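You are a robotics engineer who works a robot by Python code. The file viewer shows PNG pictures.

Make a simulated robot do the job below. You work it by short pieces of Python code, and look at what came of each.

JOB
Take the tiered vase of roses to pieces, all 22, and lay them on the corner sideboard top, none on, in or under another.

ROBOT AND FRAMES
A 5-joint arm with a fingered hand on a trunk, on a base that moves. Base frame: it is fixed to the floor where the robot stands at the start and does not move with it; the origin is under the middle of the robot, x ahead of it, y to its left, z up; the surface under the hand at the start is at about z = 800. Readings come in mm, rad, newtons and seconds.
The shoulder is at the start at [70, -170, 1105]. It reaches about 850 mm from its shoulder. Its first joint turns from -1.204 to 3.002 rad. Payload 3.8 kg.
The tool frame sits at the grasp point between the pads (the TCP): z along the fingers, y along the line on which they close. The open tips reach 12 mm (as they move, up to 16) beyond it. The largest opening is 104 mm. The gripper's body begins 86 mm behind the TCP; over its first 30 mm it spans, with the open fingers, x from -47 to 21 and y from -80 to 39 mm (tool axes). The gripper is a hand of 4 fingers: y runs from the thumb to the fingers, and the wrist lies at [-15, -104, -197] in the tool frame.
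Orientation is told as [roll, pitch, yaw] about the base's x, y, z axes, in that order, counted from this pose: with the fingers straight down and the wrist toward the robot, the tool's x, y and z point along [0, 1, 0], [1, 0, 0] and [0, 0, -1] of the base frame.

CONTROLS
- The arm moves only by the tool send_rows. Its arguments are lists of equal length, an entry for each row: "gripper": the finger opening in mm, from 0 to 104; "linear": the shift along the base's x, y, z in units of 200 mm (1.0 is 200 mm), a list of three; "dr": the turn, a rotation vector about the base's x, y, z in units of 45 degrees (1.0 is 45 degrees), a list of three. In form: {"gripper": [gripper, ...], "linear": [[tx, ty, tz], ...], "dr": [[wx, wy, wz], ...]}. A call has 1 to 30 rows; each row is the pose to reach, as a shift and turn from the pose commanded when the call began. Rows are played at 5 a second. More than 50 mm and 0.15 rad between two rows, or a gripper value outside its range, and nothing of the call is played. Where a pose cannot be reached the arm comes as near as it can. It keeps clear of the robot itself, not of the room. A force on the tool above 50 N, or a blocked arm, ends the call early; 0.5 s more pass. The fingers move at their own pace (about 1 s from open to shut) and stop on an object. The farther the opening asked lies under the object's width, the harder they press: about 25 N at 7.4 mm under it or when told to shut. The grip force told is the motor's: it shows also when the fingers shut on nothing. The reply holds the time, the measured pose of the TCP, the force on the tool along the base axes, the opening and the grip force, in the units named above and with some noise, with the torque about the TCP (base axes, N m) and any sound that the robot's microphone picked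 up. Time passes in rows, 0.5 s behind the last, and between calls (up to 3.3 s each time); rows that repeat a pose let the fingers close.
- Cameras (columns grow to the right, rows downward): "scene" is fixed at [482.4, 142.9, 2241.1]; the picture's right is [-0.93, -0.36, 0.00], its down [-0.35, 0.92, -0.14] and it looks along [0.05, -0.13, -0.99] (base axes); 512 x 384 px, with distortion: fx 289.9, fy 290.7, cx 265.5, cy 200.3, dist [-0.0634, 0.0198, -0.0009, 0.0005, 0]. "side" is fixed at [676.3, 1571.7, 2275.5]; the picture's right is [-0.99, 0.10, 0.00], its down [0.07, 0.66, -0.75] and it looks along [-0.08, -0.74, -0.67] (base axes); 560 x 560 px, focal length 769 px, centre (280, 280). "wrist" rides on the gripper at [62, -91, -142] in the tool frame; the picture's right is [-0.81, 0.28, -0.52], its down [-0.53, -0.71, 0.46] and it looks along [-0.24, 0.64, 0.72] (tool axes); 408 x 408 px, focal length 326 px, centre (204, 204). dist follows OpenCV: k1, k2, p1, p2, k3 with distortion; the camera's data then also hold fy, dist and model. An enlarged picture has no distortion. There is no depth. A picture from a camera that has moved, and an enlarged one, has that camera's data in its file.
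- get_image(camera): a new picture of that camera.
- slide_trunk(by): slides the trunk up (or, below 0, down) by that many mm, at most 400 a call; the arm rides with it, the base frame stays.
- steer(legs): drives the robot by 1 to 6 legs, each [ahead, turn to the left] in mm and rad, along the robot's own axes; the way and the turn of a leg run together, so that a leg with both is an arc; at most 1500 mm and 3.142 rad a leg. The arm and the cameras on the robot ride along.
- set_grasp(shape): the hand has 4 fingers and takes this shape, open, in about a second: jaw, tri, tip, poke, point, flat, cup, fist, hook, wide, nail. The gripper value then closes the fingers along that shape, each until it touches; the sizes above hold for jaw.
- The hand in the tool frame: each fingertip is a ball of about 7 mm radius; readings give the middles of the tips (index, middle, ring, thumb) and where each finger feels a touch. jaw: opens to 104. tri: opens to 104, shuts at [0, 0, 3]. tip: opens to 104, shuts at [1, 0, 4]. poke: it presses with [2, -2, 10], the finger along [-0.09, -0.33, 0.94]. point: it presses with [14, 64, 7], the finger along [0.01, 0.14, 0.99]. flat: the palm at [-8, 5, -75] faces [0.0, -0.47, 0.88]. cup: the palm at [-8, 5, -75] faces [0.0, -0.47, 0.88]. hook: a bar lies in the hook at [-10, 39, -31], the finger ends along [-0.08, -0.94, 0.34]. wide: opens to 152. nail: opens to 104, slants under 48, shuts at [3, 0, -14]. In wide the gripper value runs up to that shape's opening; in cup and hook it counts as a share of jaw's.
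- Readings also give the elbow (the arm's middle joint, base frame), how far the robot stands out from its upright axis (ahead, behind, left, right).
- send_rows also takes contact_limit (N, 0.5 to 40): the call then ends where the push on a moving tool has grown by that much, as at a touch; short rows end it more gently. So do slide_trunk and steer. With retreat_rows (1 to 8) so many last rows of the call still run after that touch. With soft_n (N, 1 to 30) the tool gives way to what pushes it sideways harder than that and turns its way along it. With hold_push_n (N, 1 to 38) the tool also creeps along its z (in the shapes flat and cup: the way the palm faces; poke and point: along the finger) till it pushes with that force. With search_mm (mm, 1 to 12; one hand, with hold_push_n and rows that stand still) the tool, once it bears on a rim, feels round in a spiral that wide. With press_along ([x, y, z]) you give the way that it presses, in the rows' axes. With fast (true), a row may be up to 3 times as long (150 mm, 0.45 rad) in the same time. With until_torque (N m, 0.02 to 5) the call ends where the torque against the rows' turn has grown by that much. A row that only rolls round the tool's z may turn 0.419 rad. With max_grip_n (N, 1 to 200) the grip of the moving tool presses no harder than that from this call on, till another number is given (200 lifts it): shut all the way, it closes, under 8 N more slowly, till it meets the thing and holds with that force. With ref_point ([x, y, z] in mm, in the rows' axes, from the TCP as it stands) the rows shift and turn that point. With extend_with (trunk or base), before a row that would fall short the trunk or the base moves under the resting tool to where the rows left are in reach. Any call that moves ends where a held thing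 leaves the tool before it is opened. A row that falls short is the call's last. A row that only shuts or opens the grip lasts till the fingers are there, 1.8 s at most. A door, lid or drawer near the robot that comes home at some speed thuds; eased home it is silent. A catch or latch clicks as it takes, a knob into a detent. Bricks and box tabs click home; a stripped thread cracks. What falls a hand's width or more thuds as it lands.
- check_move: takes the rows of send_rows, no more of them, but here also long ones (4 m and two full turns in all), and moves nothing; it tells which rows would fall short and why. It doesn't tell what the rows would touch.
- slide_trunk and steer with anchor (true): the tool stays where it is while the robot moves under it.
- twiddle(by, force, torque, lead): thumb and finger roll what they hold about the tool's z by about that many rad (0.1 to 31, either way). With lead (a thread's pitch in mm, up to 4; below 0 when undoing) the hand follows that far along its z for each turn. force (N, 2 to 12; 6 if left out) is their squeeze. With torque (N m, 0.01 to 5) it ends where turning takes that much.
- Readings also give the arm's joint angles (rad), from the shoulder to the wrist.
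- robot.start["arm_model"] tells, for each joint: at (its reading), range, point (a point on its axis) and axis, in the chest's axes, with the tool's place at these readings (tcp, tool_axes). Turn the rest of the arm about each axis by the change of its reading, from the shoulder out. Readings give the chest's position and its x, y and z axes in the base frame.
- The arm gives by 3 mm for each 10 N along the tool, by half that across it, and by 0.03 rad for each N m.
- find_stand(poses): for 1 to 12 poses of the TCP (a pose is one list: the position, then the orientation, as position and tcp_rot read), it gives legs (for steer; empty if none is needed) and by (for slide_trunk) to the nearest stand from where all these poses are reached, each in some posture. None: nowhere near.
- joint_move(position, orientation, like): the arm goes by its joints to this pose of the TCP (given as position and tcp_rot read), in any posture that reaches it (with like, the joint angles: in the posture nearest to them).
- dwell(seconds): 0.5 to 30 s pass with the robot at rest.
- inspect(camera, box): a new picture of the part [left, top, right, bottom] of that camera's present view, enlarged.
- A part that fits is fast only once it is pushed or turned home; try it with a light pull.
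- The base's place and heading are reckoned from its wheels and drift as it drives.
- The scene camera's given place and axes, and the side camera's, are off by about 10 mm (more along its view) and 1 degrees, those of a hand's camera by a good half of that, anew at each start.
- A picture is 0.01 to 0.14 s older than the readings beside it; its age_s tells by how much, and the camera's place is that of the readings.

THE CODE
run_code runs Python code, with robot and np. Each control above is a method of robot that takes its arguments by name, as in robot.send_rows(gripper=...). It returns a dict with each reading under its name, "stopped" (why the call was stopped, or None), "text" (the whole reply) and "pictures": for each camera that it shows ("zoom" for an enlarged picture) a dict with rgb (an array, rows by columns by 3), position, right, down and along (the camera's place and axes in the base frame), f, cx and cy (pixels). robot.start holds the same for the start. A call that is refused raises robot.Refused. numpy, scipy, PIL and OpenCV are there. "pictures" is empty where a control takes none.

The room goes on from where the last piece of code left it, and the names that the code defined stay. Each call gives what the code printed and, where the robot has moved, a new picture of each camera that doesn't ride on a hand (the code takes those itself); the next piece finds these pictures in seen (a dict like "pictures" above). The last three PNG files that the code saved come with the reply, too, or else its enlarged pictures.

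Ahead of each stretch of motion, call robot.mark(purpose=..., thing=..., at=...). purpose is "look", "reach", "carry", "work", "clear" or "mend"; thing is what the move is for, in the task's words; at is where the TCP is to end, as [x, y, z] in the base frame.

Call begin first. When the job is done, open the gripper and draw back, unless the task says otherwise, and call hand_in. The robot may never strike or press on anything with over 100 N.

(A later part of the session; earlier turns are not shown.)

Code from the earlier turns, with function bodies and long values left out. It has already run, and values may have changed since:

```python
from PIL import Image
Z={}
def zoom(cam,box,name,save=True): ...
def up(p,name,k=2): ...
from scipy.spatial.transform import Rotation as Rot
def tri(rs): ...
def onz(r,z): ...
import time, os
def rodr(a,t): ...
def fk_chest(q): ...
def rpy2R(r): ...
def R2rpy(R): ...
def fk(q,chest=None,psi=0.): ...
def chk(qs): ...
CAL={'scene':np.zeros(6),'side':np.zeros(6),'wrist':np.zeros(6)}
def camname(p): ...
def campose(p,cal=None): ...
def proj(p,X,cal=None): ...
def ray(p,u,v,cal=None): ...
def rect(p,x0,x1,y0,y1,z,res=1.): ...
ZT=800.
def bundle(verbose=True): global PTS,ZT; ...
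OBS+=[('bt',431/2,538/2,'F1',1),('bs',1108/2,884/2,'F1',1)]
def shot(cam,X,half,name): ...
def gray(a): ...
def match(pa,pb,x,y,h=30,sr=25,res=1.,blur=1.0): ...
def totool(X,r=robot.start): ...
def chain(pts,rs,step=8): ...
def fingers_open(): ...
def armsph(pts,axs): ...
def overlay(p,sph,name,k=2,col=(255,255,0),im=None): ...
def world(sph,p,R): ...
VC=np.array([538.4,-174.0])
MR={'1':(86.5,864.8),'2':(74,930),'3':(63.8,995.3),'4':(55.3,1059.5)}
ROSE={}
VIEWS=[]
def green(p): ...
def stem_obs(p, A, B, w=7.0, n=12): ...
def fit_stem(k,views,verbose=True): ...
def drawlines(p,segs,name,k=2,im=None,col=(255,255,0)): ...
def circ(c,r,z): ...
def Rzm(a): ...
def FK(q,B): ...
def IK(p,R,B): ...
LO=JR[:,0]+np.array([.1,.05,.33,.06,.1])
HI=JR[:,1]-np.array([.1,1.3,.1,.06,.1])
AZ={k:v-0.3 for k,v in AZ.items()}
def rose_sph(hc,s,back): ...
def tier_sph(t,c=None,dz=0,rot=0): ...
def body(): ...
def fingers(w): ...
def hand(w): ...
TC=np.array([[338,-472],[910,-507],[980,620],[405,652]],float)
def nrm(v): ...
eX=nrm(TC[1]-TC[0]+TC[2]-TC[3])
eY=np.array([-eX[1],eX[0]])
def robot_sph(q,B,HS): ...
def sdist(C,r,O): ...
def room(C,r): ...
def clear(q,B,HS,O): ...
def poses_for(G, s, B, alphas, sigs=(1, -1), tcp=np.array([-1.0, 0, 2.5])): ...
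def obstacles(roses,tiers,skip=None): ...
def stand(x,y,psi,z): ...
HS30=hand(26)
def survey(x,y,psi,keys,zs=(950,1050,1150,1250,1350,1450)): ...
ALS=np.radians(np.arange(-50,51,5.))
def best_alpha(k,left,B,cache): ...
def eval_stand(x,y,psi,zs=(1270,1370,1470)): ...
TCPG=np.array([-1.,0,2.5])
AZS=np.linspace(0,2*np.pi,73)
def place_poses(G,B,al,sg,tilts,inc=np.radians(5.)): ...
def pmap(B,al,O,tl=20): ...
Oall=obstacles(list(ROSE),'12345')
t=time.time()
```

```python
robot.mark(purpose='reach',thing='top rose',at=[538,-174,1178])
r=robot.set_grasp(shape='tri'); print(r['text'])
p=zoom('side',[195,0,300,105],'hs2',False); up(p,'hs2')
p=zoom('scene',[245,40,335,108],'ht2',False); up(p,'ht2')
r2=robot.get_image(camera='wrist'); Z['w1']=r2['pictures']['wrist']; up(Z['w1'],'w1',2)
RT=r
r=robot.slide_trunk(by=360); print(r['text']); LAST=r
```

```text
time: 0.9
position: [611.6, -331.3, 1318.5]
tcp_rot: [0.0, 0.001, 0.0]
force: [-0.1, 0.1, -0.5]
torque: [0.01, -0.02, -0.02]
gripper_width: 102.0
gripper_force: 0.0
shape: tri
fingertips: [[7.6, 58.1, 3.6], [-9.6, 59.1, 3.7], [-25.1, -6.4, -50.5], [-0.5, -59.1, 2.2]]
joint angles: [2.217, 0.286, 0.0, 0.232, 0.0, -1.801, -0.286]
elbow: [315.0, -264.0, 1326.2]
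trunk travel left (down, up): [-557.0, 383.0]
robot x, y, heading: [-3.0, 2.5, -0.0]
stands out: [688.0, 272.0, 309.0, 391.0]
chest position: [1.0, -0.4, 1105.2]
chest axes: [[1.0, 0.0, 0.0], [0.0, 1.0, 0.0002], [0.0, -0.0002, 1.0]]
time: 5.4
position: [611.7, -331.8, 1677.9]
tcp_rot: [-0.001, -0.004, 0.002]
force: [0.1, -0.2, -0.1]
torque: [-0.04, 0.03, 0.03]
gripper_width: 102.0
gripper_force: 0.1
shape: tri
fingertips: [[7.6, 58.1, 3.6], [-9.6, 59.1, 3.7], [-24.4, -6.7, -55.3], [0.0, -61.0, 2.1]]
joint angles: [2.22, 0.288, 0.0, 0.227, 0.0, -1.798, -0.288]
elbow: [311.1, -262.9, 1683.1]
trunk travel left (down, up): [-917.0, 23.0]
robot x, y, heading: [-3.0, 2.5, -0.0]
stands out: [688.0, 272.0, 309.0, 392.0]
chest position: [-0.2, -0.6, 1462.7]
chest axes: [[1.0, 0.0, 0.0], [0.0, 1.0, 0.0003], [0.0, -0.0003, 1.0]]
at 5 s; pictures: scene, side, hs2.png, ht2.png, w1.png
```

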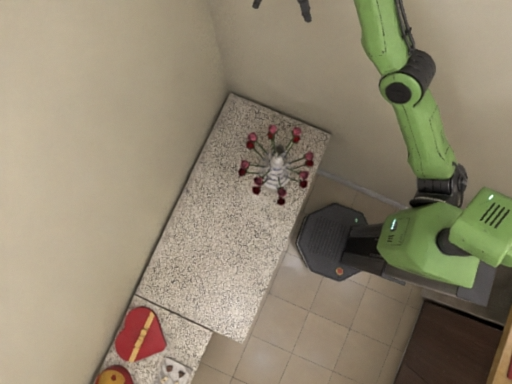

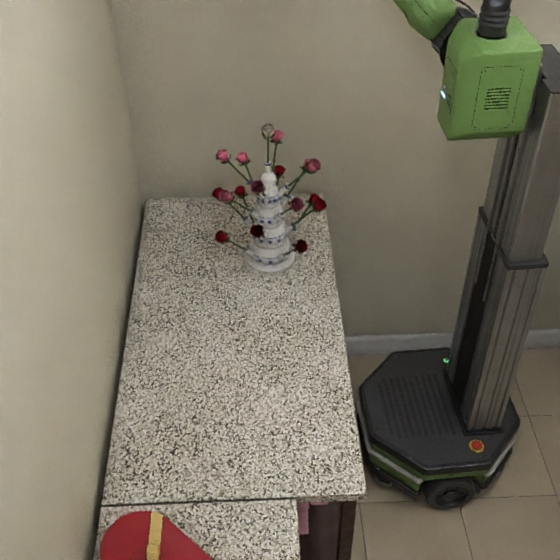

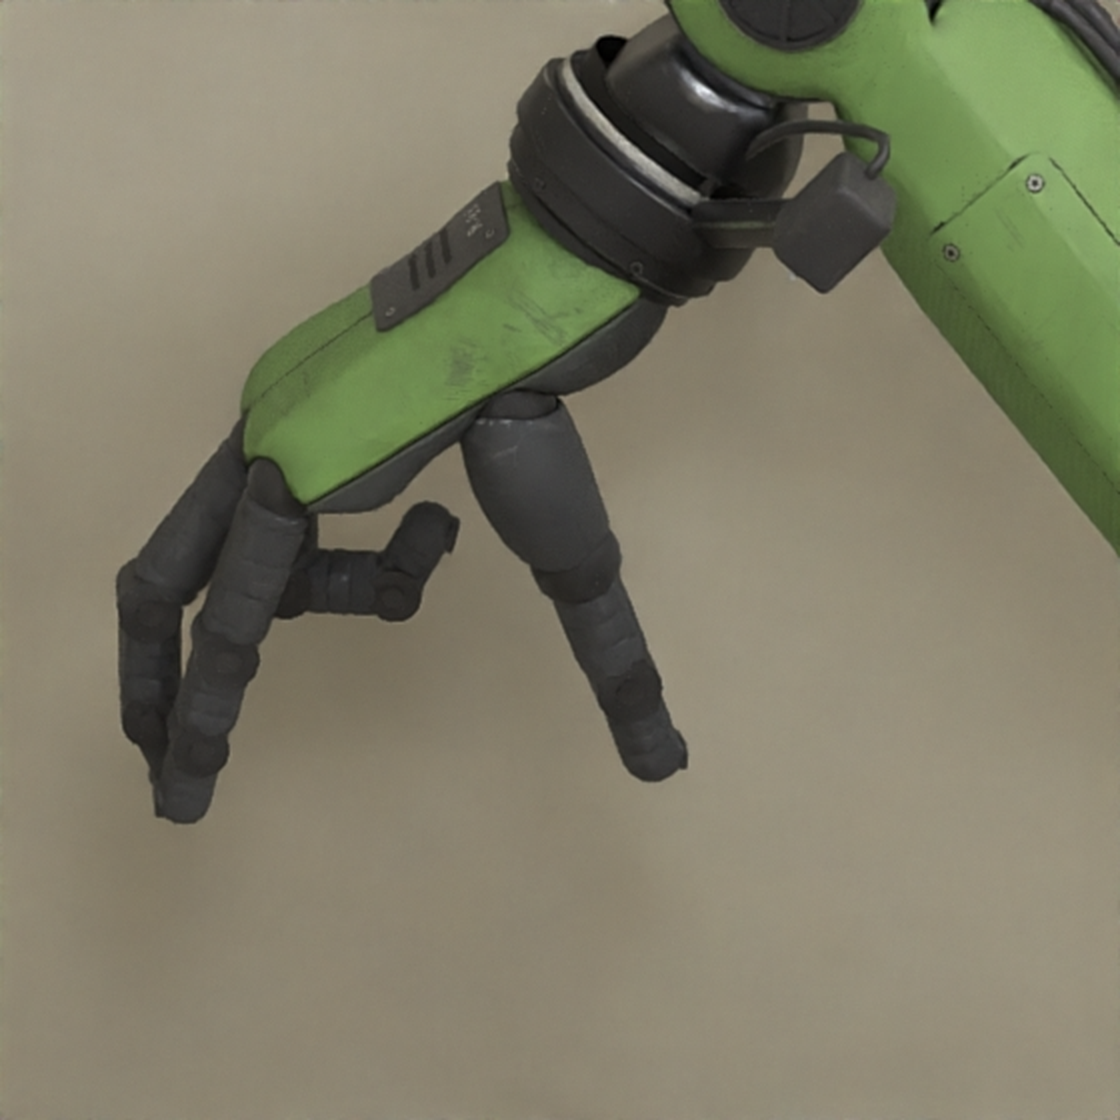

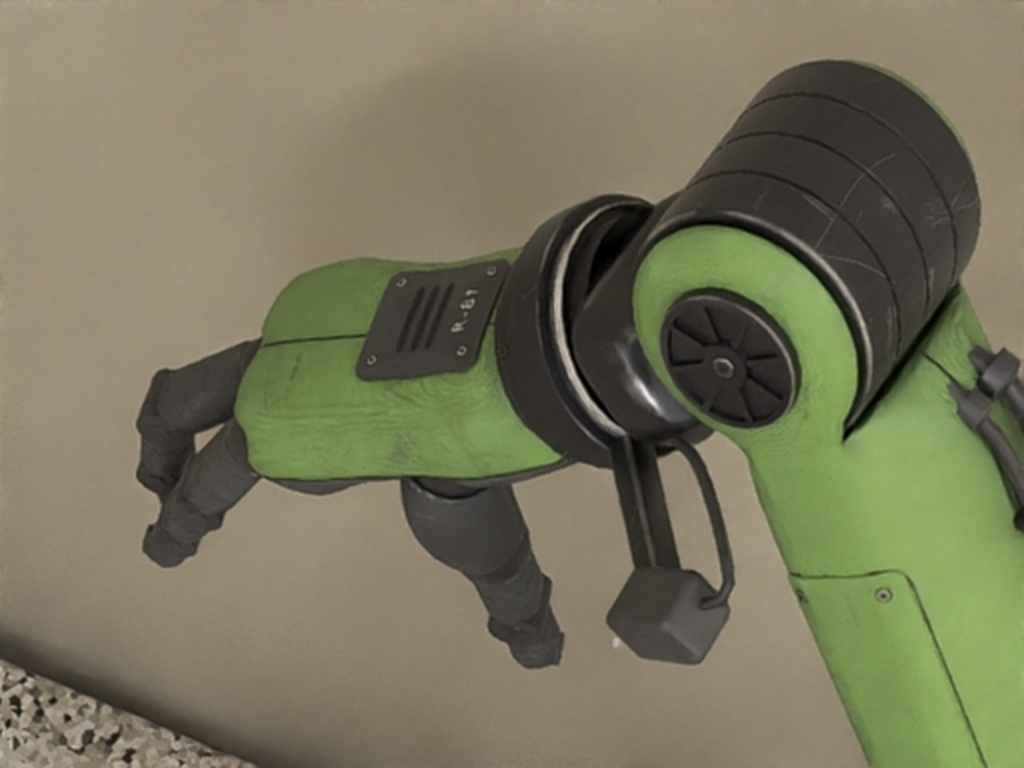

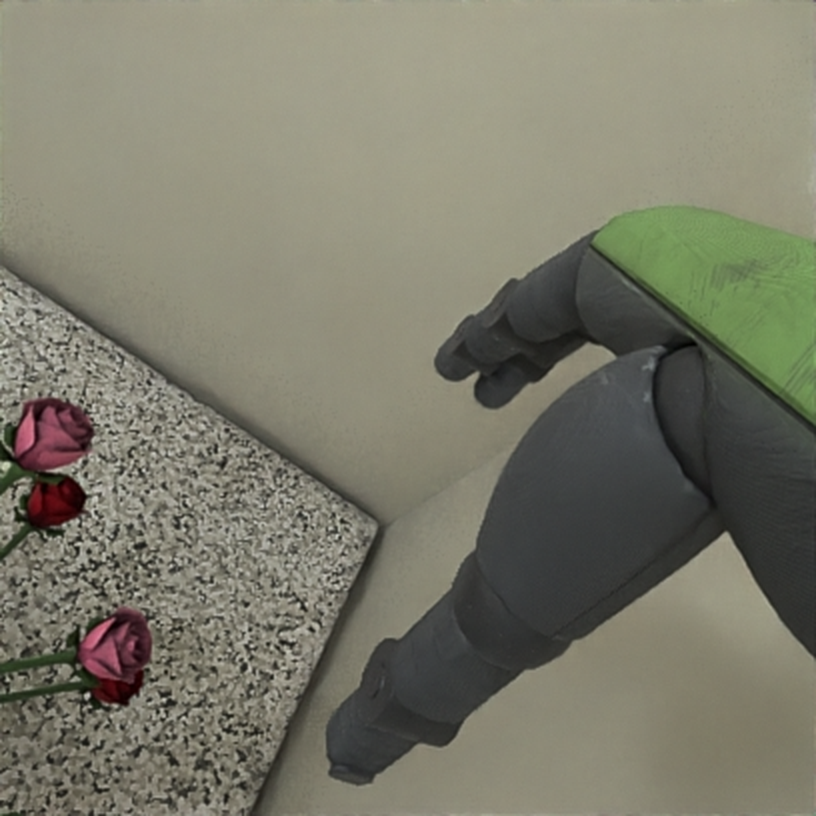

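```python
def fingers(w):
    y=w/2+7.5;f=w/104
    o=chain([(10,32,-78),(9,22+24*f,-33),(7.6,y,3.5)],[10,9,7],9)+chain([(-12,40,-76),(-12,36+28*f,-34),(-9.6,y,3.5)],[10,9,7],9)
    o+=chain([(-32,34,-76),(-29,22,-34),(-26,0,-38),(-24.5,-6.6,-54)],[10,9,8,7],11)
    o+=chain([(8,-25,-92),(6,-26-6*f,-72),(4,-25-19*f,-45),(0,-y,2.5)],[13,17,11,7],9); return o
HS30=hand(26)
def survey(x,y,psi,keys,zs):
    for k in keys:
        lv=5 if k=='top' else int(k[0]); r=ROSE[k]
        O=obstacles([j for j in ROSE if j==k or (j!='top' and int(j[0])<=lv)],[str(i) for i in range(1,lv+1)],k); line=[]
        for z in zs:
            B=stand(x,y,psi,z); q,al,sg=poses_for(r['p']+r['s']*48,r['s'],B,ALS); s=''
            c=clear(q,B,HS30,O) if len(q) else np.zeros(0)
            for g in(1,-1):
                m=(c>5)&(sg==g)
                if m.any():
                    i=np.where(m)[0][np.argmin(np.abs(al[m]))]; s+=f"{np.degrees(al[i]):4.0f}{'+' if g>0 else '-'}({q[i,4]:4.1f})"
                else: s+='     .     '
            line.append(s)
        print(k.ljust(3),'|'.join(line))
for stnd in [(20,360,0.2),(-20,320,0.3),(20,400,0.1)]:
    print(stnd); survey(*stnd,list(ROSE),(1200,1280,1370,1460))
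for z,al in[(1460,15),(1370,15),(1280,0),(1200,0)]:
    print(z,al); pmap(stand(20,360,0.2,z),al,Oall if z>1300 else obstacles([k for k in ROSE if k[0]=='1'],'1'))
```

```text
.7)|  25+( 1.2)     .     
1c     5+(-1.9)     .     |  10+(-2.2)   0-( 0.6)|   5+(-2.3)  10-( 1.0)|  15+(-2.4)     .     
1a     0+( 2.7)   0-(-0.6)|   0+( 2.8)   0-(-0.5)|   0+( 2.8)  -5-(-0.4)|     .          .     
(20, 400, 0.1)
top   20+( 2.6)  10-(-0.3)|  25+( 2.7)     .     |  30+( 2.7)  -5-(-0.4)|  10+( 2.6)   5-(-0.4)
4f    45+( 1.6)     .     |  45+( 1.7)     .     |  45+( 1.6)     .     |  25+( 1.9)     .     
4d       .          .     |     .          .     |  35+( 1.7)     .     |  40+( 1.6)     .     
4h     0+( 1.9)     .     |   0+( 2.1)     .     |   0+( 2.2)     .     |   0+( 2.2)     .     
4b       .        0-(-0.4)|     .        0-(-0.3)|  10+( 2.9)   0-(-0.1)|  15+( 2.9)   0-( 0.1)
3g    20+( 1.6)     .     |  20+( 1.6)     .     | -20+( 2.4)     .     |  15+( 1.7)     .     
3e       .          .     |     .          .     |   0+( 1.8)     .     |  15+( 1.5)     .     
3c       .          .     |     .       10-( 0.5)|  20+(-2.9)  15-( 0.6)|  35+(-2.6)     .     
3a     0+( 2.4)  10-(-0.9)|   0+( 2.5)   0-(-0.8)|   0+( 2.6)   0-(-0.7)|   0+( 2.6)   0-(-0.7)
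2f    40+( 1.8)     .     |  35+( 1.8)     .     |  15+( 1.7)     .     |  15+( 1.5)     .     
2d       .        5-(-1.1)|  35+( 1.6)  15-(-1.0)|  15+(-2.1)     .     |  35+(-2.3)     .     
2h     0+( 2.1)  15-(-1.2)|   0+( 2.1)  15-(-1.1)|   0+( 2.1)   0-(-1.2)|     .          .     
2b    10+( 2.8)   0-(-0.2)|  15+( 2.8)   0-(-0.1)|  15+( 2.9)   5-( 0.0)|     .          .     
1g    10+( 1.8)     .     |  10+( 1.7)     .     |   5+( 1.7)     .     |     .          .     
1e    -5+( 1.9) -10-(-1.4)|   0+( 1.7)   0-(-1.5)|  15+( 1.4)  10-(-1.6)|  35+( 1.1)     .     
1c    10+(-2.2)   5-( 0.6)|  10+(-2.7)  10-( 0.6)|  15+(-2.7)     .     |  25+(-2.7)     .     
1a     0+( 2.5)   0-(-0.8)|   0+( 2.6)   0-(-0.8)|     .          .     |     .          .     
1460 15
     560 520 480 440 400 360 320 280 240 200 160 120  80  40   0 -40 -80-120-160-200-240-280-320-360-400-440
880    .   .   .   .   .   .   .   .   .   .   .   .   .   .   .   .   .   .   .   .   .   .   .   .   .   .
840    .   .   .   .   .   .   .   .   .   .   .   .   .   .   .   .   .   .   .   .   .   .   .   .   .   .
800    .   .   .   .   .   .   .   .   .   .   .   .   .   .   .   .   .   .   .   .   .   .   .   .   .   .
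760    .   .   .   .   .   .   .   .   .   .   .   .   .   .   .   .   .   .   .   .   .   .   .   .   .   .
720    .   .   .   .   .   .   .   .   .   .   .   .   .   .   .   .   .   .   .   .   .   .   .   .   .   .
680    .   .   .   .   .   .   .   .   .   .   .   .   .   .   .   .   .   .   .   .   .   .   .   .   .   .
640    .   .   .   .   . 120 115 110 105 101  96  91  86  84   .   .   .   .   .   .   .   .   .   .   .   .
600    .   . 129 130 125 121 116 111 106 101  96  91  86  80  75   .   .   .   .   .   .   .   .   .   .   .
560    . 141 136 132 127 122 117 112 107 102  97  92  86  81  75   .   .   .   .   .   .   .   .   .   .   .
520  148 143 138 133 128 123 118 113 108 103  98  93  88  82  56   .   .   .   .   .   .   .   .   .   .   .
480    . 145 139 134 129 124 119 114 109 104 100  95  89  84   .   .   .   .   .   .   .   .   .   .   .   .
440    .   . 140 135 130 125 120 115 110 106 101  97  92  87   .   .   .  95   .   .   .   .   .   .   .   .
400    .   . 272 135 130 125 120 116 112 107 103  99  95  91  86  80  73  63  73   .   .   .   .   .   .   .
1370 15
     560 520 480 440 400 360 320 280 240 200 160 120  80  40   0 -40 -80-120-160-200-240-280-320-360-400-440
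880    .   .   .   .   .   .   .   .   .   .   .   .   .   .   .   .   .   .   .   .   .   .   .   .   .   .
840    .   .   .   .   .   .   .   .   .   .   .   .   .   .   .   .   .   .   .   .   .   .   .   .   .   .
800    .   .   .   .   .   .   .   .   .   .   .   .   .   .   .   .   .   .   .   .   .   .   .   .   .   .
760    .   .   .   .   .   .   . 107 104 100  97   .   .   .   .   .   .   .   .   .   .   .   .   .   .   .
720    .   .   . 121 119 118 113 108 103  98  93  88  84  81   .   .   .   .   .   .   .   .   .   .   .   .
680    . 130 130 128 124 119 114 109 103  98  93  87  82  76  68   .   .   .   .   .   .   .   .   .   .   .
640  140 140 135 131 126 120 115 110 104  98  93  87  81  75  69   .   .   .   .   .   .   .   .   .   .   .
600  147 143 138 133 127 122 116 111 105  99  93  87  80  74  67  68   .   .   .   .   .   .   .   .   .   .
560    . 145 140 134 129 123 117 112 106 100  94  87  81  74  66  45   .   .   .   .   .   .   .   .   .   .
520    . 265 142 136 130 124 119 113 107 101  95  88  82  74  52   .   .   .   .   .   .   .   .   .   .   .
480    .   . 268 138 132 126 120 114 108 102  96  90  84  76   .   .   .   .   .   .   .   .   .   .   .   .
440    .   . 270 147 133 127 121 115 110 104  99  93  87  80   .   . 112 109   .   .   .   .   .   .   .   .
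400    .   .   . 251 133 127 121 116 111 106 101  97  92  86  80  70  99  96  45   .   .   .  69  48   .   .
1280 0
     560 520 480 440 400 360 320 280 240 200 160 120  80  40   0 -40 -80-120-160-200-240-280-320-360-400-440
880    .   .   .   .   .   .   .   .   .   .   .   .   .   .   .   .   .   .   .   .   .   .   .   .   .   .
840    .   .   .   .   .   .   .   .   .   .   .   .   .   .   .   .   .   .   .   .   .   .   .   .   .   .
800    .   .   .   . 101  97  93  87  83  78  74  72  69  68   .   .   .   .   .   .   .   .   .   .   .   .
760    .   . 109 105 100  95  90  85  80  75  69  64  59  55  51  55   .   .   .   .   .   .   .   .   .   .
720  117 115 111 106 102  96  91  85  80  74  68  62  56  50  45  47   .   .   .   .   .   .   .   .   .   .
680  122 118 114 109 103  98  92  86  80  73  67  60  54  47  41   .   .   .   .  41   .   .   .   .   .   .
640  126 122 117 111 105  99  93  87  80  73  66  59  52  44  36  29   .   .   .   .   .   .   .   .   .   .
600  133 125 120 113 107 101  94  87  81  73  66  58  50  41  32  22   .   .   .   .   .   .   .   .   .   .
560    . 133 123 116 109 102  96  89  81  74  66  58  49  38  27  14   .   .   .   .   .   .  12   .   .   .
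520    .   . 126 119 112 104  97  90  82  75  67  58  48  36   .   .   .   .   .   .   .   . 352   .   .   .
480    .   .   . 121 114 106  99  91  84  76  68  59  48  35   .   .   .   .   .   .   . 324 342   .   .   .
440    .   .   . 138 116 108 100  93  85  78  70  62  51  35   .   . 120  38   .   .   .   .  64   .   .   .
400    .   .   .   . 122 109 101  94  87  81  74  67  57  40 135  38 129  30  17   .   .  90  69  59  47   .
1200 0
     560 520 480 440 400 360 320 280 240 200 160 120  80  40   0 -40 -80-120-160-200-240-280-320-360-400-440
880    .   .   .   .   .   .   .   .   .   .   .   .   .   .   .   .   .   .   .   .   .   .   .   .   .   .
840    .   .   .   . 101  97  92  88  84  80  76  72  71  67   .   .   .   .   .   .   .   .   .   .   .   .
800    .   . 108 104 100  94  90  85  80  74  69  65  60  57  56  55   .   .   .   .   .   .   .   .   .   .
760  116 113 109 105 100  95  90  84  79  73  67  61  56  51  46  42   .   .   .   .   .   .   .   .   .   .
720  119 116 112 107 102  97  91  85  78  72  65  59  52  46  40  35   .   .   .   .   .   .   .   .   .   .
680  124 120 115 110 104  98  92  85  78  71  64  56  49  42  34 311   .   .   .   .   .   .   .   .   .   .
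640  129 124 119 113 106 100  93  86  78  70  62  54  46  37  28  20   .   .   .   .   .   .   .   .   .   .
600    . 128 122 116 109 102  94  86  78  70  61  52  43  32  21  11   .   .   .   .   .   .   .   .   .   .
560    .   . 126 119 112 104  96  87  79  70  61  51  39  27  13 358   .   .   .   .   .   .   .   5   .   .
520    .   .   . 123 114 106  97  89  80  70  60  49  36  21   .   .   .   .   .   .   . 321 337 350   .   .
480    .   .   . 131 118 108  99  90  81  71  61  48  34  32   .   .   .   .   .   .   . 302 321 336 350   .
440    .   .   .   . 121 111 101  92  83  66  62  49  32  30   .   .   .   .   .   .   .   .  88 323 337   .
400    .   .   .   .   . 114 105  86   . 119   .   .   .  29  30   .   .   .   .   .   .   .   .   .   .   .
at 5 s; pictures: none, as the robot has not moved
```

```python
for stnd in [(20,360,0.2),(20,380,0.15)]:
    print(stnd); survey(*stnd,list(ROSE),(1200,1280,1370,1460))
```

```text
(20, 360, 0.2)
top      .          .     |     .          .     |     .          .     |  15+( 2.6)   0-(-0.5)
4f       .          .     |     .          .     |     .          .     |  45+( 1.7)     .     
4d       .          .     |     .          .     |  25+( 1.7)     .     |  35+( 1.6)     .     
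4h    10+( 1.8)     .     |  10+( 2.0)     .     |   0+( 2.4)     .     |   0+( 2.4)     .     
4b       .          .     |     .        5-(-0.2)|     .        0-(-0.1)|  -5+(-2.9)   0-( 0.1)
3g    20+( 1.8)     .     |  20+( 1.9)     .     | -15+( 2.7) -25-(-0.8)|   0+( 2.1)     .     
3e       .          .     |     .          .     | -15+( 1.9)     .     |   5+( 1.6)     .     
3c       .          .     |     .          .     |     .        5-( 0.6)|   5+(-2.5)  10-( 0.7)
3a    20+( 2.1)     .     |   0+( 2.6)   0-(-0.6)|   0+( 2.7)   0-(-0.5)|   0+( 2.8)   0-(-0.5)
2f       .          .     |  45+( 1.8)     .     |  10+( 2.0)     .     |  15+( 1.6)     .     
2d       .          .     |  30+( 1.6)  10-(-1.2)|  40+( 1.4)     .     |  35+(-2.2)  15-( 1.4)
2h     0+( 2.3)     .     |   0+( 2.4) -20-(-0.8)|   0+( 2.4)  -5-(-0.9)|   0+( 2.2)   0-(-1.0)
2b       .        0-(-0.2)| -10+(-2.8)   0-(-0.0)|  20+( 2.9)   0-( 0.1)|     .       10-( 0.1)
1g    10+( 2.1) -30-(-0.8)| -10+( 2.3)     .     |   0+( 2.0)     .     |   5+( 1.7)     .     
1e       .      -20-(-1.5)|  -5+( 1.8)   0-(-1.4)|   5+( 1.5)   0-(-1.7)|  30+( 1.2)     .     
1c     5+(-1.9)     .     |  10+(-2.2)   5-( 0.6)|   5+(-2.4)  10-( 0.9)|  15+(-2.5)     .     
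1a     0+( 2.6)   0-(-0.6)|   0+( 2.7)   0-(-0.6)|   0+( 2.8)   0-(-0.6)|     .          .     
(20, 380, 0.15)
top      .       15-(-0.3)|     .          .     |  30+( 2.8)  -5-(-0.4)|  15+( 2.6)   0-(-0.5)
4f       .          .     |     .          .     |     .          .     |  35+( 1.9)     .     
4d       .          .     |     .          .     |  30+( 1.7)  15-(-1.1)|  40+( 1.5)     .     
4h     5+( 1.9)     .     |   5+( 2.0)     .     |   0+( 2.3)     .     |   0+( 2.3)     .     
4b       .      -15-(-0.3)|     .        0-(-0.2)|  30+( 2.6)   0-(-0.1)|  20+( 2.8)   0-( 0.1)
3g    20+( 1.7)     .     |  20+( 1.8)     .     | -10+( 2.4)     .     |  -5+( 2.1)     .     
3e       .          .     |     .          .     |  -5+( 1.9)     .     |  10+( 1.6)     .     
3c       .          .     |     .          .     |     .       10-( 0.6)|  10+(-2.6)  15-( 0.7)
3a     5+( 2.3)  15-(-0.8)|   0+( 2.6)   0-(-0.7)|   0+( 2.7)   0-(-0.6)|   0+( 2.7)   0-(-0.6)
2f    45+( 1.7)     .     |  40+( 1.8)     .     |  15+( 1.9)     .     |  15+( 1.5)     .     
2d       .        5-(-1.1)|  30+( 1.7)  10-(-1.1)|  40+(-2.4)     .     |  35+(-2.2)     .     
2h     0+( 2.2) -30-(-0.9)|   0+( 2.2) -20-(-1.0)|   0+( 2.2)  -5-(-1.1)|   0+( 2.1)   0-(-1.2)
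2b   -15+(-2.8)   0-(-0.2)| -10+(-2.8)   0-(-0.1)|  20+( 2.8)   0-( 0.2)|     .       10-( 0.1)
1g    10+( 1.9)     .     |  10+( 1.9)     .     |   5+( 1.8)     .     |  15+( 1.4)     .     
1e   -15+( 2.0) -15-(-1.5)|   0+( 1.7)   0-(-1.5)|  10+( 1.5)   5-(-1.6)|  30+( 1.1)     .     
1c     5+(-2.1)   5-( 0.5)|   5+(-2.6)  10-( 0.6)|  10+(-2.5)  15-( 0.7)|  20+(-2.6)     .     
1a     0+( 2.6)   0-(-0.7)|   0+( 2.6)   0-(-0.7)|   0+( 2.6) -10-(-0.6)|     .          .
at 5 s; pictures: none, as the robot has not moved
```

```python
robot.mark(purpose='reach',thing='top rose',at=[538,-174,1178])
a=np.arctan2(380,10)
r=robot.steer(legs=[[0,a],[380,0],[0,0.15-a]]); print(r['text']); LAST=r; print(r['pictures'].keys())
r2=robot.get_image(camera='wrist'); Z['w2']=r2['pictures']['wrist']; up(Z['w2'],'w2',2)
```

```text
time: 15.3
position: [676.9, 122.3, 1678.3]
tcp_rot: [0.001, 0.003, 0.119]
force: [0.2, -0.6, -0.7]
torque: [-0.03, -0.01, -0.02]
gripper_width: 102.0
gripper_force: 0.0
shape: tri
fingertips: [[7.6, 58.1, 3.6], [-9.6, 59.1, 3.7], [-24.4, -6.7, -55.3], [0.0, -61.0, 2.1]]
joint angles: [2.217, 0.288, 0.0, 0.23, 0.0, -1.801, -0.286]
elbow: [369.1, 152.3, 1682.9]
trunk travel left (down, up): [-918.0, 22.0]
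robot x, y, heading: [31.8, 380.1, 0.116]
stands out: [688.0, 272.0, 309.0, 392.0]
chest position: [30.0, 376.6, 1465.2]
chest axes: [[0.9929, 0.1192, 0.0], [-0.1192, 0.9929, 0.0004], [0.0, -0.0004, 1.0]]
dict_keys([])
at 15 s; pictures: scene, side, w2.png
```

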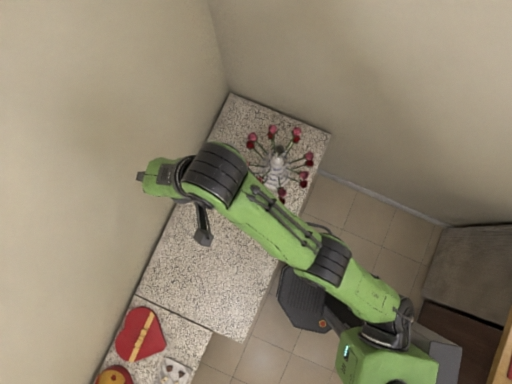

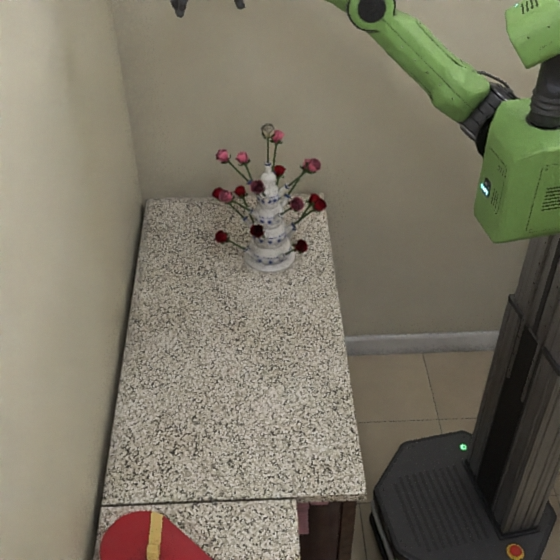

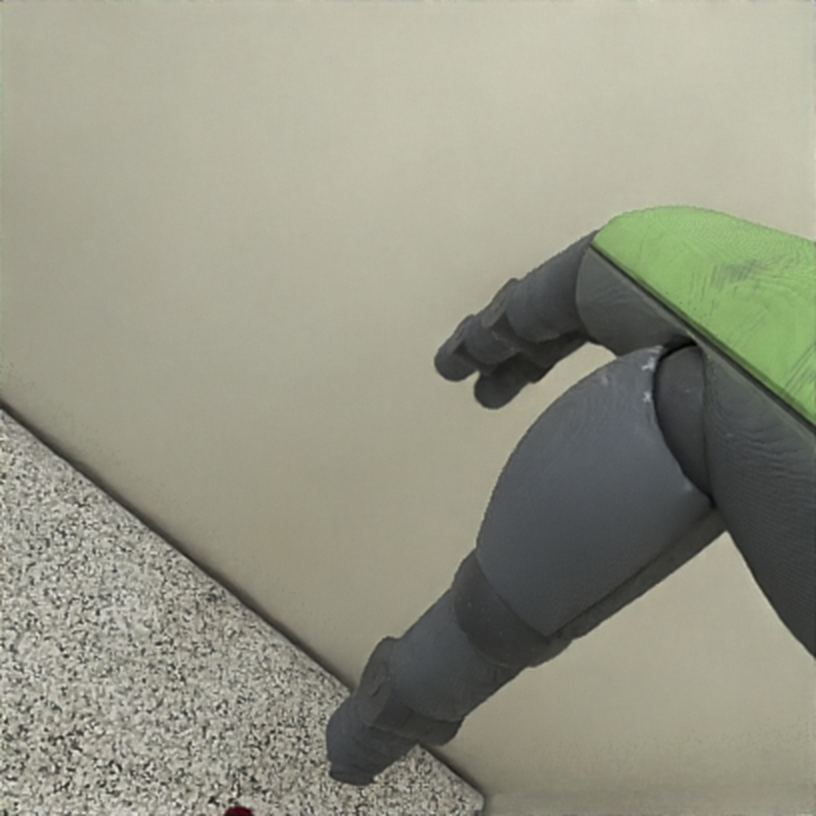

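```python
# reference side views of the whole top
REF=[]
for x in (450,650,850):
  for y in (-380,-190,0,180,350,520):
    n=f'R{x}_{y}'; shot('side',[x+(y*0.06),y,800],50,n); REF.append((n,np.array([x+y*0.06,y])))
def toW(r): return np.array(r['position'],float),rpy2R(r['tcp_rot'])
p,R=toW(LAST)
shot('scene',p+R@[0,-20,-100],45,'ht3'); zoom('side',[160,0,260,100],'hs3',False); zoom('side',[440,430,560,560],'bs3',False); zoom('scene',[270,255,370,335],'bt3',False)
for n in('ht3','hs3','bs3','bt3'): up(Z[n],n)
im=Image.new('RGB',(2144,1120)); im.paste(Image.open('bs3.png'),(0,0)); im.paste(Image.open('bt3.png'),(1120,0)); im.save('b3.png'); os.remove('bs3.png'); os.remove('bt3.png')
for x,y in[(850,0),(850,180),(750,100),(850,-200)]:
    n=min(REF,key=lambda a:np.linalg.norm(a[1]-[x,y]))[0]; print(x,y,match(Z[n],Z['w2'],x,y,sr=40,blur=2))
```

```text
850 0 (0.8870666027069092, np.float32(9.45657), np.float32(0.0633049))
850 180 (0.856475830078125, np.float32(10.113598), np.float32(-0.27389908))
750 100 (0.877743661403656, np.float32(9.925137), np.float32(0.32894897))
850 -200 (0.5345063805580139, np.float32(8.705788), np.float32(0.69208527))
at 15 s; pictures: ht3.png, hs3.png
```

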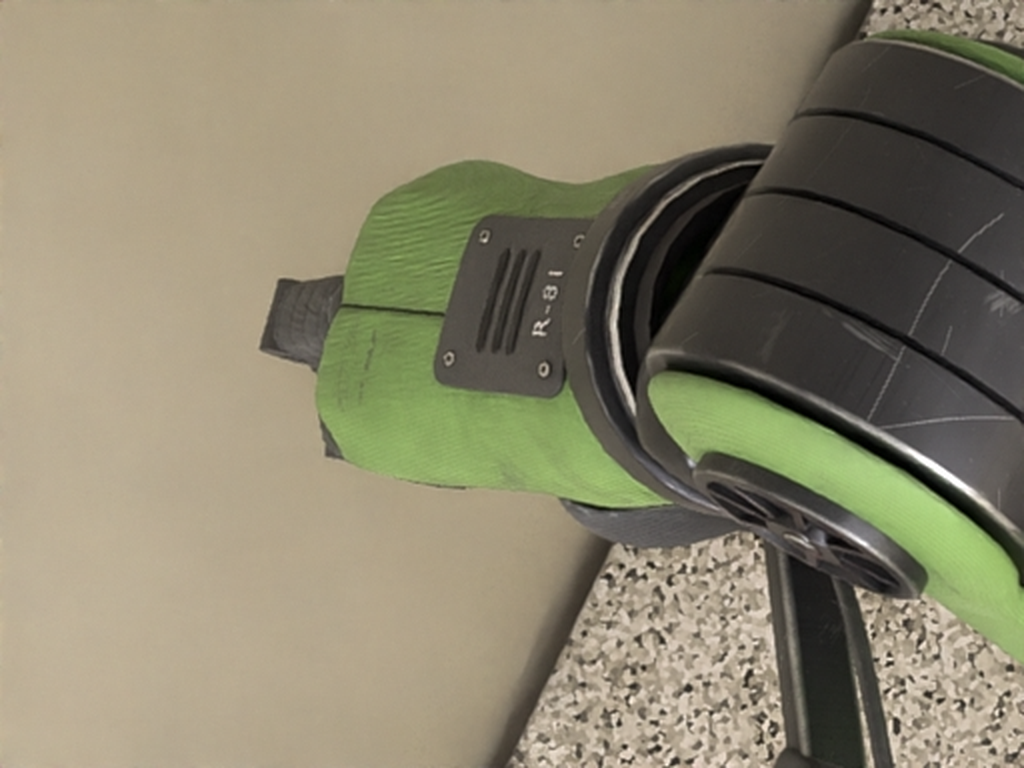

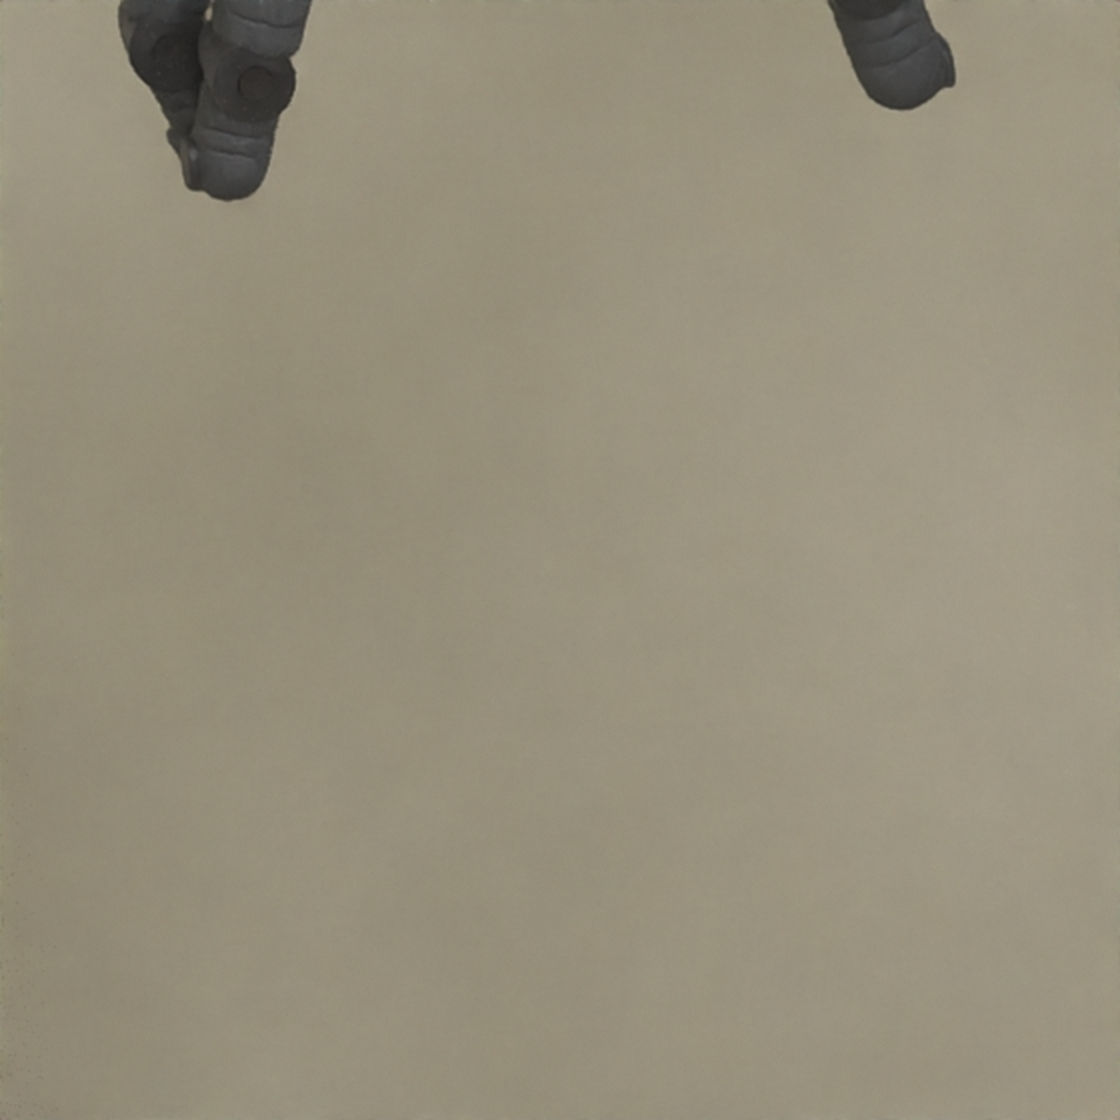

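```python
import scipy.sparse as sps, scipy.sparse.linalg as spl
from scipy.optimize._numdiff import approx_derivative,group_columns
CAL['dr']=np.zeros(6); DC=np.array([500.,0,1000])
def drift(cal=None,ep=1):
    cal=CAL if cal is None else cal
    if ep==0: return np.eye(3),np.zeros(3)
    Rf=Rot.from_rotvec(cal['dr'][:3]).as_matrix(); return Rf,DC-Rf@DC+cal['dr'][3:]
def campose(p,cal=None):
    cal=CAL if cal is None else cal
    if '_R' not in p:
        Rm=np.array([p['right'],p['down'],p['along']],float).T; u,_,vt=np.linalg.svd(Rm); p['_R']=u@vt; p['_n']=camname(p)
    c=cal[p['_n']]; Rm=p['_R']; pos=np.array(p['position'],float)
    if p['_n']=='wrist':
        Rf,tf=drift(cal,p.get('_ep',1)); Rm=Rf@Rm; pos=Rf@pos+tf
    return pos+Rm@c[3:],Rm@Rot.from_rotvec(c[:3]).as_matrix()
Z['w0']['_ep']=0; Z['w1']['_ep']=0
def toW(r,cal=None,ep=1):
    Rf,tf=drift(cal,ep); return Rf@np.array(r['position'],float)+tf,Rf@rpy2R(r['tcp_rot'])
ATT={}  # picture -> (reading, epoch)
TP={}   # known tool points
for n in('hs','ht','w0'): ATT[n]=(robot.start,0)
for n in('hs2','ht2','w1'): ATT[n]=(RT,0)
for n in('hs3','ht3','w2'): ATT[n]=(LAST,1)
for k,i in(('i0',0),('m0',1),('t0',3)): TP[k]=np.array(robot.start['fingertips'][i])
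for k,i in(('i1',0),('m1',1),('t1',3)): TP[k]=np.array(LAST['fingertips'][i])
OBS+=[('hs',388/2,313/2,'S1',1),('ht',371/2,358/2,'S1',1),('hs',490/2,233/2,'S2',1),('ht',462/2,350/2,'S2',1),('ht',401/2,283/2,'S3',1),('ht',492/2,271/2,'S4',1),
 ('ht3',449/2,358/2,'S1',1.5),('ht3',544/2,370/2,'S2',1.5),('ht3',485/2,236/2,'S3',1.5),('ht3',579/2,241/2,'S4',1.5),
 ('hs3',229/2,164/2,'i1',2.5),('hs3',903/2,70/2,'t1',2.5),('w2',456/2,360/2,'i1',1.5),('w2',496/2,388/2,'m1',1.5)]
def add_wrist(name,step=70,thr=0.55,sr=20,blur=1.5,h=25,maxn=14,sig=0.6):
    p=Z[name]; got=[]; Hh,Ww=p['rgb'].shape[:2]
    for u in np.arange(30,Ww-20,45):
        for v in np.arange(30,Hh-20,45):
            o,d=ray(p,u,v)
            if d[2]>-0.35: continue
            X=onz((o,d),ZT); a=(X[:2]-TC[0])@eX; b=(X[:2]-TC[0])@eY
            if not(30<a<545 and 30<b<1090): continue
            n=min(REF,key=lambda a:np.linalg.norm(a[1]-X[:2]))[0]
            m=match(p,Z[n],X[0],X[1],h=h,sr=sr,blur=blur)
            if m and m[0]>thr: got.append((m[0],u,v,n,X+[m[1],m[2],0],m[1:]))
    if not got: print(name,'no matches'); return
    md=np.median([g[5] for g in got],0); got=[g for g in got if np.linalg.norm(np.array(g[5])-md)<7]
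    got=[got[i] for i in np.unique(np.linspace(0,len(got)-1,maxn).astype(int))]
    for g in got:
        k=f'T{name}_{g[1]}_{g[2]}'; OBS.append((name,g[1],g[2],k,sig)); OBS.append((g[3],*proj(Z[g[3]],g[4]),k,0.7))
    print(name,len(got),'shift',md)
def bundle(verbose=True):
    global ZT,PTS
    keys=sorted({o[3] for o in OBS if o[3] not in TP}); P0=[]
    for k in keys:
        if k in PTS: P0.append(PTS[k]); continue
        if k[0]=='S': P0.append([-10,-10,-125]); continue
        rs=[ray(Z[o[0]],o[1],o[2]) for o in OBS if o[3]==k]
        P0.append(tri(rs)[0] if len(rs)>1 and not k.startswith('T') else onz(rs[-1],ZT))
    ki={k:i for i,k in enumerate(keys)}; NC=25
    x0=np.concatenate([CAL['scene'],CAL['side'],CAL['wrist'],CAL['dr'],[ZT],np.ravel(P0)])
    byp={}
    for o in OBS: byp.setdefault(o[0],[]).append(o)
    pre={n:(np.array([ki.get(o[3],-1) for o in os_]),np.array([TP.get(o[3],np.zeros(3)) for o in os_]),np.array([o[3] in TP or o[3][0]=='S' for o in os_]),np.array([o[1:3] for o in os_]),np.array([o[4] for o in os_])[:,None]) for n,os_ in byp.items()}
    isT=np.array([k[0]=='T' for k in keys]); isF=np.array([k[0]=='F' for k in keys])
    def res(x):
        cal={'scene':x[0:6],'side':x[6:12],'wrist':x[12:18],'dr':x[18:24]}; P=x[NC:].reshape(-1,3); out={}
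        for n,(ix,fx,tl,uv,sg) in pre.items():
            X=np.where(ix[:,None]>=0,P[ix],fx)
            if tl.any(): p,R=toW(ATT[n][0],cal,ATT[n][1]); X=np.where(tl[:,None],X@R.T+p,X)
            out[n]=(proj(Z[n],X,cal)-uv)/sg
        return out,cal,P
    def f(x):
        o,cal,P=res(x); out=[v.ravel() for v in o.values()]
        out.append((P[isT,2]-x[24])/0.2); out.append(P[isF,2]/1.)
        for c,a,t in(('scene',0.012,8),('side',0.012,8),('wrist',0.007,4)): out+= [cal[c][:3]/a,cal[c][3:]/np.array([t,t,t*1.6])]
        out.append(cal['dr']/np.array([.0007,.0007,.03,20,20,.7])); out.append([(x[24]-800)/8])
        return np.concatenate(out)
    n0=len(f(x0)); Sp=sps.lil_matrix((n0,len(x0)),dtype=int); Sp[:,:NC]=1; r=0
    for n,os_ in byp.items():
        for o in os_:
            if o[3] in ki: Sp[r:r+2,NC+3*ki[o[3]]:NC+3+3*ki[o[3]]]=1
            r+=2
    for msk in(isT,isF):
        for i in np.where(msk)[0]: Sp[r,NC+2+3*i]=1; r+=1
    Sp=Sp.tocsr(); g=group_columns(Sp); x=x0.copy()
    for it in range(8):
        e=f(x); J=approx_derivative(f,x,sparsity=(Sp,g),method='2-point',abs_step=1e-6)
        w=1/np.sqrt(1+(e/2.5)**2); A=(J.T@sps.diags(w)@J).tocsc(); x=x-spl.spsolve(A+1e-9*sps.eye(len(x)),J.T@(w*e))
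    for i,c in enumerate(('scene','side','wrist','dr')): CAL[c]=x[6*i:6*i+6].copy()
    ZT=x[24]; PTS=dict(zip(keys,x[NC:].reshape(-1,3))); e=f(x)
    if verbose:
        print('rms',np.sqrt(np.mean(e**2)),'ZT',ZT); print({k:np.round(v*[1e3,1e3,1e3,1,1,1],1).tolist() for k,v in CAL.items()})
        o=res(x)[0]
        for n in o:
            for ob,d in zip(byp[n],o[n]):
                if np.linalg.norm(d)>3 or (verbose>1 and (ob[3] in TP or ob[3][0]=='S')): print(n,ob[3],d*ob[4],end='; ')
        print('Mtop',PTS['Mtop'],'M1g',PTS['M1g'])
add_wrist('w2',blur=2,h=30); add_wrist('w0',blur=2,h=30)
bundle(2)
```

```text
w2 6 shift [-10.075   0.11 ]
w0 7 shift [-0.098 -0.29 ]
rms 0.31874598984812746 ZT 799.7773114578106
{'scene': [-15.0, 5.5, 13.8, 3.0, 4.5, 0.9], 'side': [-2.4, -6.3, 7.1, 3.3, 2.2, -0.6], 'wrist': [-9.0, -6.2, -6.5, -4.4, 2.4, -0.6], 'dr': [0.2, -0.2, 5.2, -9.9, -1.1, 0.0]}
hs t0 [0.979 0.145]; hs i0 [ 0.676 -0.273]; hs S1 [0.207 0.087]; hs S2 [-0.175  0.076]; ht t0 [-0.473 -1.522]; ht i0 [0.44  0.277]; ht S1 [0.093 0.089]; ht S2 [ 0.326 -0.055]; ht S3 [-0.025 -0.031]; ht S4 [-0.075 -0.086]; w0 i0 [-0.152  1.086]; w0 m0 [0.27  2.218]; w0 t0 [ 2.984 -2.061]; ht3 S1 [-0.488 -0.302]; ht3 S2 [-0.177  0.164]; ht3 S3 [0.044 0.042]; ht3 S4 [0.129 0.116]; hs3 i1 [-1.545  1.072]; hs3 t1 [ 1.872 -0.798]; w2 i1 [-1.053 -0.43 ]; w2 m1 [-0.783 -1.28 ]; Mtop [ 538.388 -172.166 1129.487] M1g [ 614.138 -133.611  867.219]
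at 15 s; pictures: none, as the robot has not moved
```

```python
def getB(r):
    Rf,tf=drift(); c=Rf@np.array(r['chest position'])+tf; ax=Rf@np.array(r['chest axes'][0]); return np.array([*c,np.arctan2(ax[1],ax[0])])
BN=getB(LAST); print(BN)
dV=PTS['Mtop']-ROSE['top']['m']; print(dV)
def remodel():
    global VC
    hs=[PTS['H'+k][:2] for k in ROSE if k!='top']; VC=np.mean(hs,0)*0.5+0.5*PTS['Mtop'][:2]
    for k,r in ROSE.items():
        r['h']=PTS['H'+k].copy()
        if k=='top': r['m']=PTS['Mtop'].copy(); r['p']=r['m'].copy(); fit_stem(k,VIEWS,False); r['L']=99; continue
        a=np.radians(AZ[k[1]]); t=np.radians(42.6); er=np.array([np.cos(a),np.sin(a),0])
        r['m']=np.r_[VC,MR[k[0]][1]]+er*MR[k[0]][0]
        r['s']=er*np.sin(t)+[0,0,np.cos(t)]; r['p']=np.r_[VC,MR[k[0]][1]-0.4]+er*(MR[k[0]][0]+0.4); r['L']=105
remodel(); print(VC,np.mean([PTS['H'+k][:2] for k in ROSE if k!='top'],0))
def solve(q0,B,tp,wp,w,reg=2.0,it=8,qref=None):
    q=np.array(q0,float); tp=np.asarray(tp,float); wp=np.asarray(wp,float); w=np.asarray(w,float)[:,None]; qref=q.copy() if qref is None else qref
    for _ in range(it):
        Q=np.r_[q[None],q+1e-5*np.eye(5)]; p,R=FK(Q,B)[:2]
        e=((p[:,None]+np.einsum('nij,kj->nki',R,tp)-wp)*w).reshape(6,-1); J=(e[1:]-e[0]).T/1e-5
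        dq=-np.linalg.solve(J.T@J+reg**2*np.eye(5),J.T@e[0]+reg**2*(q-qref)); q=np.clip(q+dq*min(1,0.5/max(np.abs(dq).max(),1e-9)),LO-.04,HI+.04)
        if np.abs(dq).max()<1e-5: break
    p,R=FK(q,B)[:2]
    return q,np.linalg.norm(p+tp@R.T-wp,axis=1)
def stem_t(al,sg): return np.array([sg*np.cos(al),0,-np.sin(al)])
def pull_path(q,B,r,g,st_,D=62,n=5,s=None):
    out=[];err=0; s=r['s'] if s is None else s
    for d in np.linspace(0,D,n+1)[1:]:
        q,e=solve(q,B,[TCPG,TCPG-st_*(g+d)],[r['p']+s*(g+d),r['p']],[0.4,1],reg=12); out.append(q); err=max(err,e[0]/(g+d)*57.3)
    return np.array(out),err
def back_path(q,B,dt,D=45,n=3):
    p,R=FK(q,B)[:2]; out=[]; tp=np.array([[0,0,0],[0,0,-80.],[60,0,0],[0,60,0]])
    for d in np.linspace(0,D,n+1)[1:]:
        q,e=solve(q,B,tp,p+(tp+np.asarray(dt)*d)@R.T,[1,.12,.12,.12],reg=1); out.append(q)
    return np.array(out)
def state_obs(k,left,placed=()):
    lv=5 if k=='top' else int(k[0])
    O=obstacles([j for j in ROSE if j==k or (j!='top' and (int(j[0])<lv or j in left))],[str(i) for i in range(1,lv+1)],k)
    return np.concatenate([O]+list(placed))
def grasps(k,left,B,placed=(),gs=(42,52),top=4,als=ALS,show=True):
    r=ROSE[k]; O=state_obs(k,left,placed); hc=r['p']+r['s']*r['L']
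    own=np.linalg.norm(O[:,:3]-(hc-r['s']*8),axis=1)<10; O2=O[~own]; c_=[]
    for g in gs:
        q,al,sg=poses_for(r['p']+r['s']*g,r['s'],B,als)
        if len(q)==0: continue
        c=clear(q,B,HS30,O)
        for i in np.where(c>4)[0]: c_.append([0.35*abs(np.degrees(al[i]))+3*abs(q[i,4])-min(c[i],18),q[i],al[i],sg[i],g,c[i]])
    c_.sort(key=lambda a:a[0]); out=[]
    for sc,q,al,sg,g,c in c_[:14]:
        P,err=pull_path(q,B,r,g,stem_t(al,sg),n=3); cp=clear(P,B,HS30,O2).min(); A=back_path(q,B,[0,0,-1.],n=2); ca=clear(A,B,HS30,O).min()
        sw=np.abs(np.diff(np.r_[q[None],P],axis=0)).sum(0)[3:].max()
        out.append(dict(sc=0.35*abs(np.degrees(al))+3*abs(q[4])-min(c,cp,ca,18)+2*err+8*sw,q=q,al=al,sg=sg,g=g,c=c,cp=cp,ca=ca,err=err,sw=sw,k=k))
    out.sort(key=lambda d:d['sc'])
    if show:
        for d in out[:top]: print(gs_(d))
    return out
def gs_(d): return f"{d['k']} sc{d['sc']:.0f} al{np.degrees(d['al']):.0f}{'+' if d['sg']>0 else '-'} g{d['g']} c{d['c']:.0f}/{d['cp']:.0f}/{d['ca']:.0f} err{d['err']:.1f} sw{d['sw']:.2f} q{np.round(d['q'],2)}"
import itertools
def Bz(z): B=BN.copy(); B[2]=z; return B
t=time.time()
grasps('top',[],BN)
for lv,zs in(('4',(1465,1400)),('3',(1465,1380)),('2',(1380,1290)),('1',(1290,1210))):
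    for z in zs:
        left=[k for k in ROSE if k[0]==lv]; print('z',z)
        while left:
            a={k:(grasps(k,left,Bz(z),show=False) or [None])[0] for k in left}
            k=min(a,key=lambda k:a[k]['sc'] if a[k] else 999); print('  ',gs_(a[k]) if a[k] else k+' none'); left.remove(k)
print(time.time()-t)
```

```text
[  18.003  372.957 1465.186    0.125]
[-0.096  0.72   0.168]
[ 538.492 -172.217] [ 538.595 -172.268]
top sc1 al5- g52 c5/34/8 err1.2 sw0.16 q[-0.27  1.19  0.87  1.22 -0.43]
top sc7 al0- g52 c5/27/-3 err0.3 sw0.15 q[-0.22  1.14  0.82  1.27 -0.5 ]
top sc7 al5- g42 c8/25/-2 err0.4 sw0.16 q[-0.27  1.17  0.87  1.19 -0.44]
top sc15 al10+ g52 c5/23/-2 err0.2 sw0.12 q[-0.2   1.15  0.8   0.94  2.58]
z 1465
   4b sc-9 al0- g42 c17/45/22 err3.1 sw0.13 q[ 0.14  0.92  1.32 -1.21  0.18]
   4h sc-7 al0+ g42 c18/38/23 err1.3 sw0.13 q[ 0.16  0.85  1.31 -1.03  2.29]
   4f sc6 al30+ g42 c13/42/14 err1.2 sw0.19 q[-0.38  1.16  1.71 -0.6   1.78]
   4d sc11 al20- g42 c5/24/14 err2.6 sw0.08 q[-0.08  0.81  0.43  1.63 -1.04]
z 1400
   4b sc-14 al0- g42 c17/29/19 err1.5 sw0.11 q[ 0.38  0.91  1.27 -1.5  -0.01]
   4h sc-7 al0+ g42 c18/31/23 err1.4 sw0.15 q[ 0.2   0.91  1.45 -1.25  2.27]
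   4d sc7 al15- g52 c6/27/11 err1.6 sw0.13 q[-0.24  1.01  0.64  1.67 -1.07]
   4f sc8 al-20+ g52 c9/30/9 err1.0 sw0.16 q[-0.28  1.16  1.16  0.66  2.3 ]
z 1465
   3a sc-3 al0- g52 c9/38/13 err1.9 sw0.10 q[ 0.49  0.73  0.78 -0.82 -0.59]
   3g sc-1 al20+ g42 c16/35/16 err0.8 sw0.12 q[ 0.14  0.74  1.3  -0.86  1.63]
   3e sc8 al25+ g42 c14/39/13 err3.4 sw0.14 q[-0.39  0.99  1.11  0.64  1.45]
   3c sc9 al15- g52 c6/54/11 err2.9 sw0.14 q[ 0.49  0.79  0.83 -1.61  0.7 ]
z 1380
   3a sc-5 al5+ g42 c18/35/21 err1.3 sw0.11 q[ 0.39  0.84  1.13 -1.41  2.57]
   3g sc3 al25+ g42 c15/40/14 err1.2 sw0.12 q[ 0.19  0.81  1.52 -1.22  1.59]
   3c sc4 al15- g42 c7/44/18 err1.5 sw0.11 q[ 0.67  0.85  0.8  -1.82  0.6 ]
   3e sc-1 al0+ g42 c13/23/16 err2.6 sw0.14 q[-0.23  1.    0.85  1.14  1.78]
z 1380
   2b sc-8 al5- g42 c15/45/21 err1.9 sw0.09 q[ 0.33  0.83  1.   -1.15  0.09]
   2h sc-8 al0+ g42 c18/38/23 err1.2 sw0.11 q[ 0.26  0.77  1.06 -0.8   2.2 ]
   2f sc1 al20+ g42 c15/31/16 err1.0 sw0.18 q[-0.3   0.97  1.53 -0.3   1.68]
   2d sc21 al45+ g42 c9/43/7 err3.4 sw0.10 q[-0.22  0.92  0.57  1.29  1.4 ]
z 1290
   2b sc-14 al0- g42 c18/45/23 err1.5 sw0.10 q[ 0.37  0.91  1.18 -1.42 -0.01]
   2h sc-7 al0+ g42 c18/38/23 err1.4 sw0.14 q[ 0.26  0.86  1.32 -1.14  2.21]
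   2d sc1 al10- g42 c11/40/19 err2.5 sw0.08 q[-0.09  0.86  0.44  1.8  -1.13]
   2f sc1 al-15+ g42 c15/26/20 err1.2 sw0.15 q[-0.3   1.12  1.23  0.52  2.19]
z 1290
   1a sc-10 al0- g42 c18/45/23 err2.3 sw0.11 q[ 0.58  0.76  0.76 -0.9  -0.65]
   1g sc-3 al15+ g42 c17/40/17 err1.0 sw0.11 q[ 0.15  0.77  1.39 -0.9   1.69]
   1c sc2 al10- g52 c9/54/13 err2.1 sw0.11 q[ 0.51  0.85  0.87 -1.75  0.6 ]
   1e sc-5 al0+ g42 c18/37/22 err3.3 sw0.13 q[-0.2   0.88  0.8   1.16  1.68]
z 1210
   1a sc-11 al0- g42 c18/45/23 err1.8 sw0.12 q[ 0.63  0.81  0.94 -1.16 -0.7 ]
   1g sc-2 al15+ g42 c17/33/18 err1.3 sw0.14 q[ 0.17  0.85  1.59 -1.14  1.73]
   1c sc5 al15- g42 c7/45/18 err2.4 sw0.08 q[ 0.77  0.91  0.71 -1.91  0.54]
   1e sc-3 al-10+ g42 c18/30/25 err2.3 sw0.14 q[-0.24  1.05  0.9   1.25  1.93]
6.307299613952637
at 15 s; pictures: none, as the robot has not moved
```

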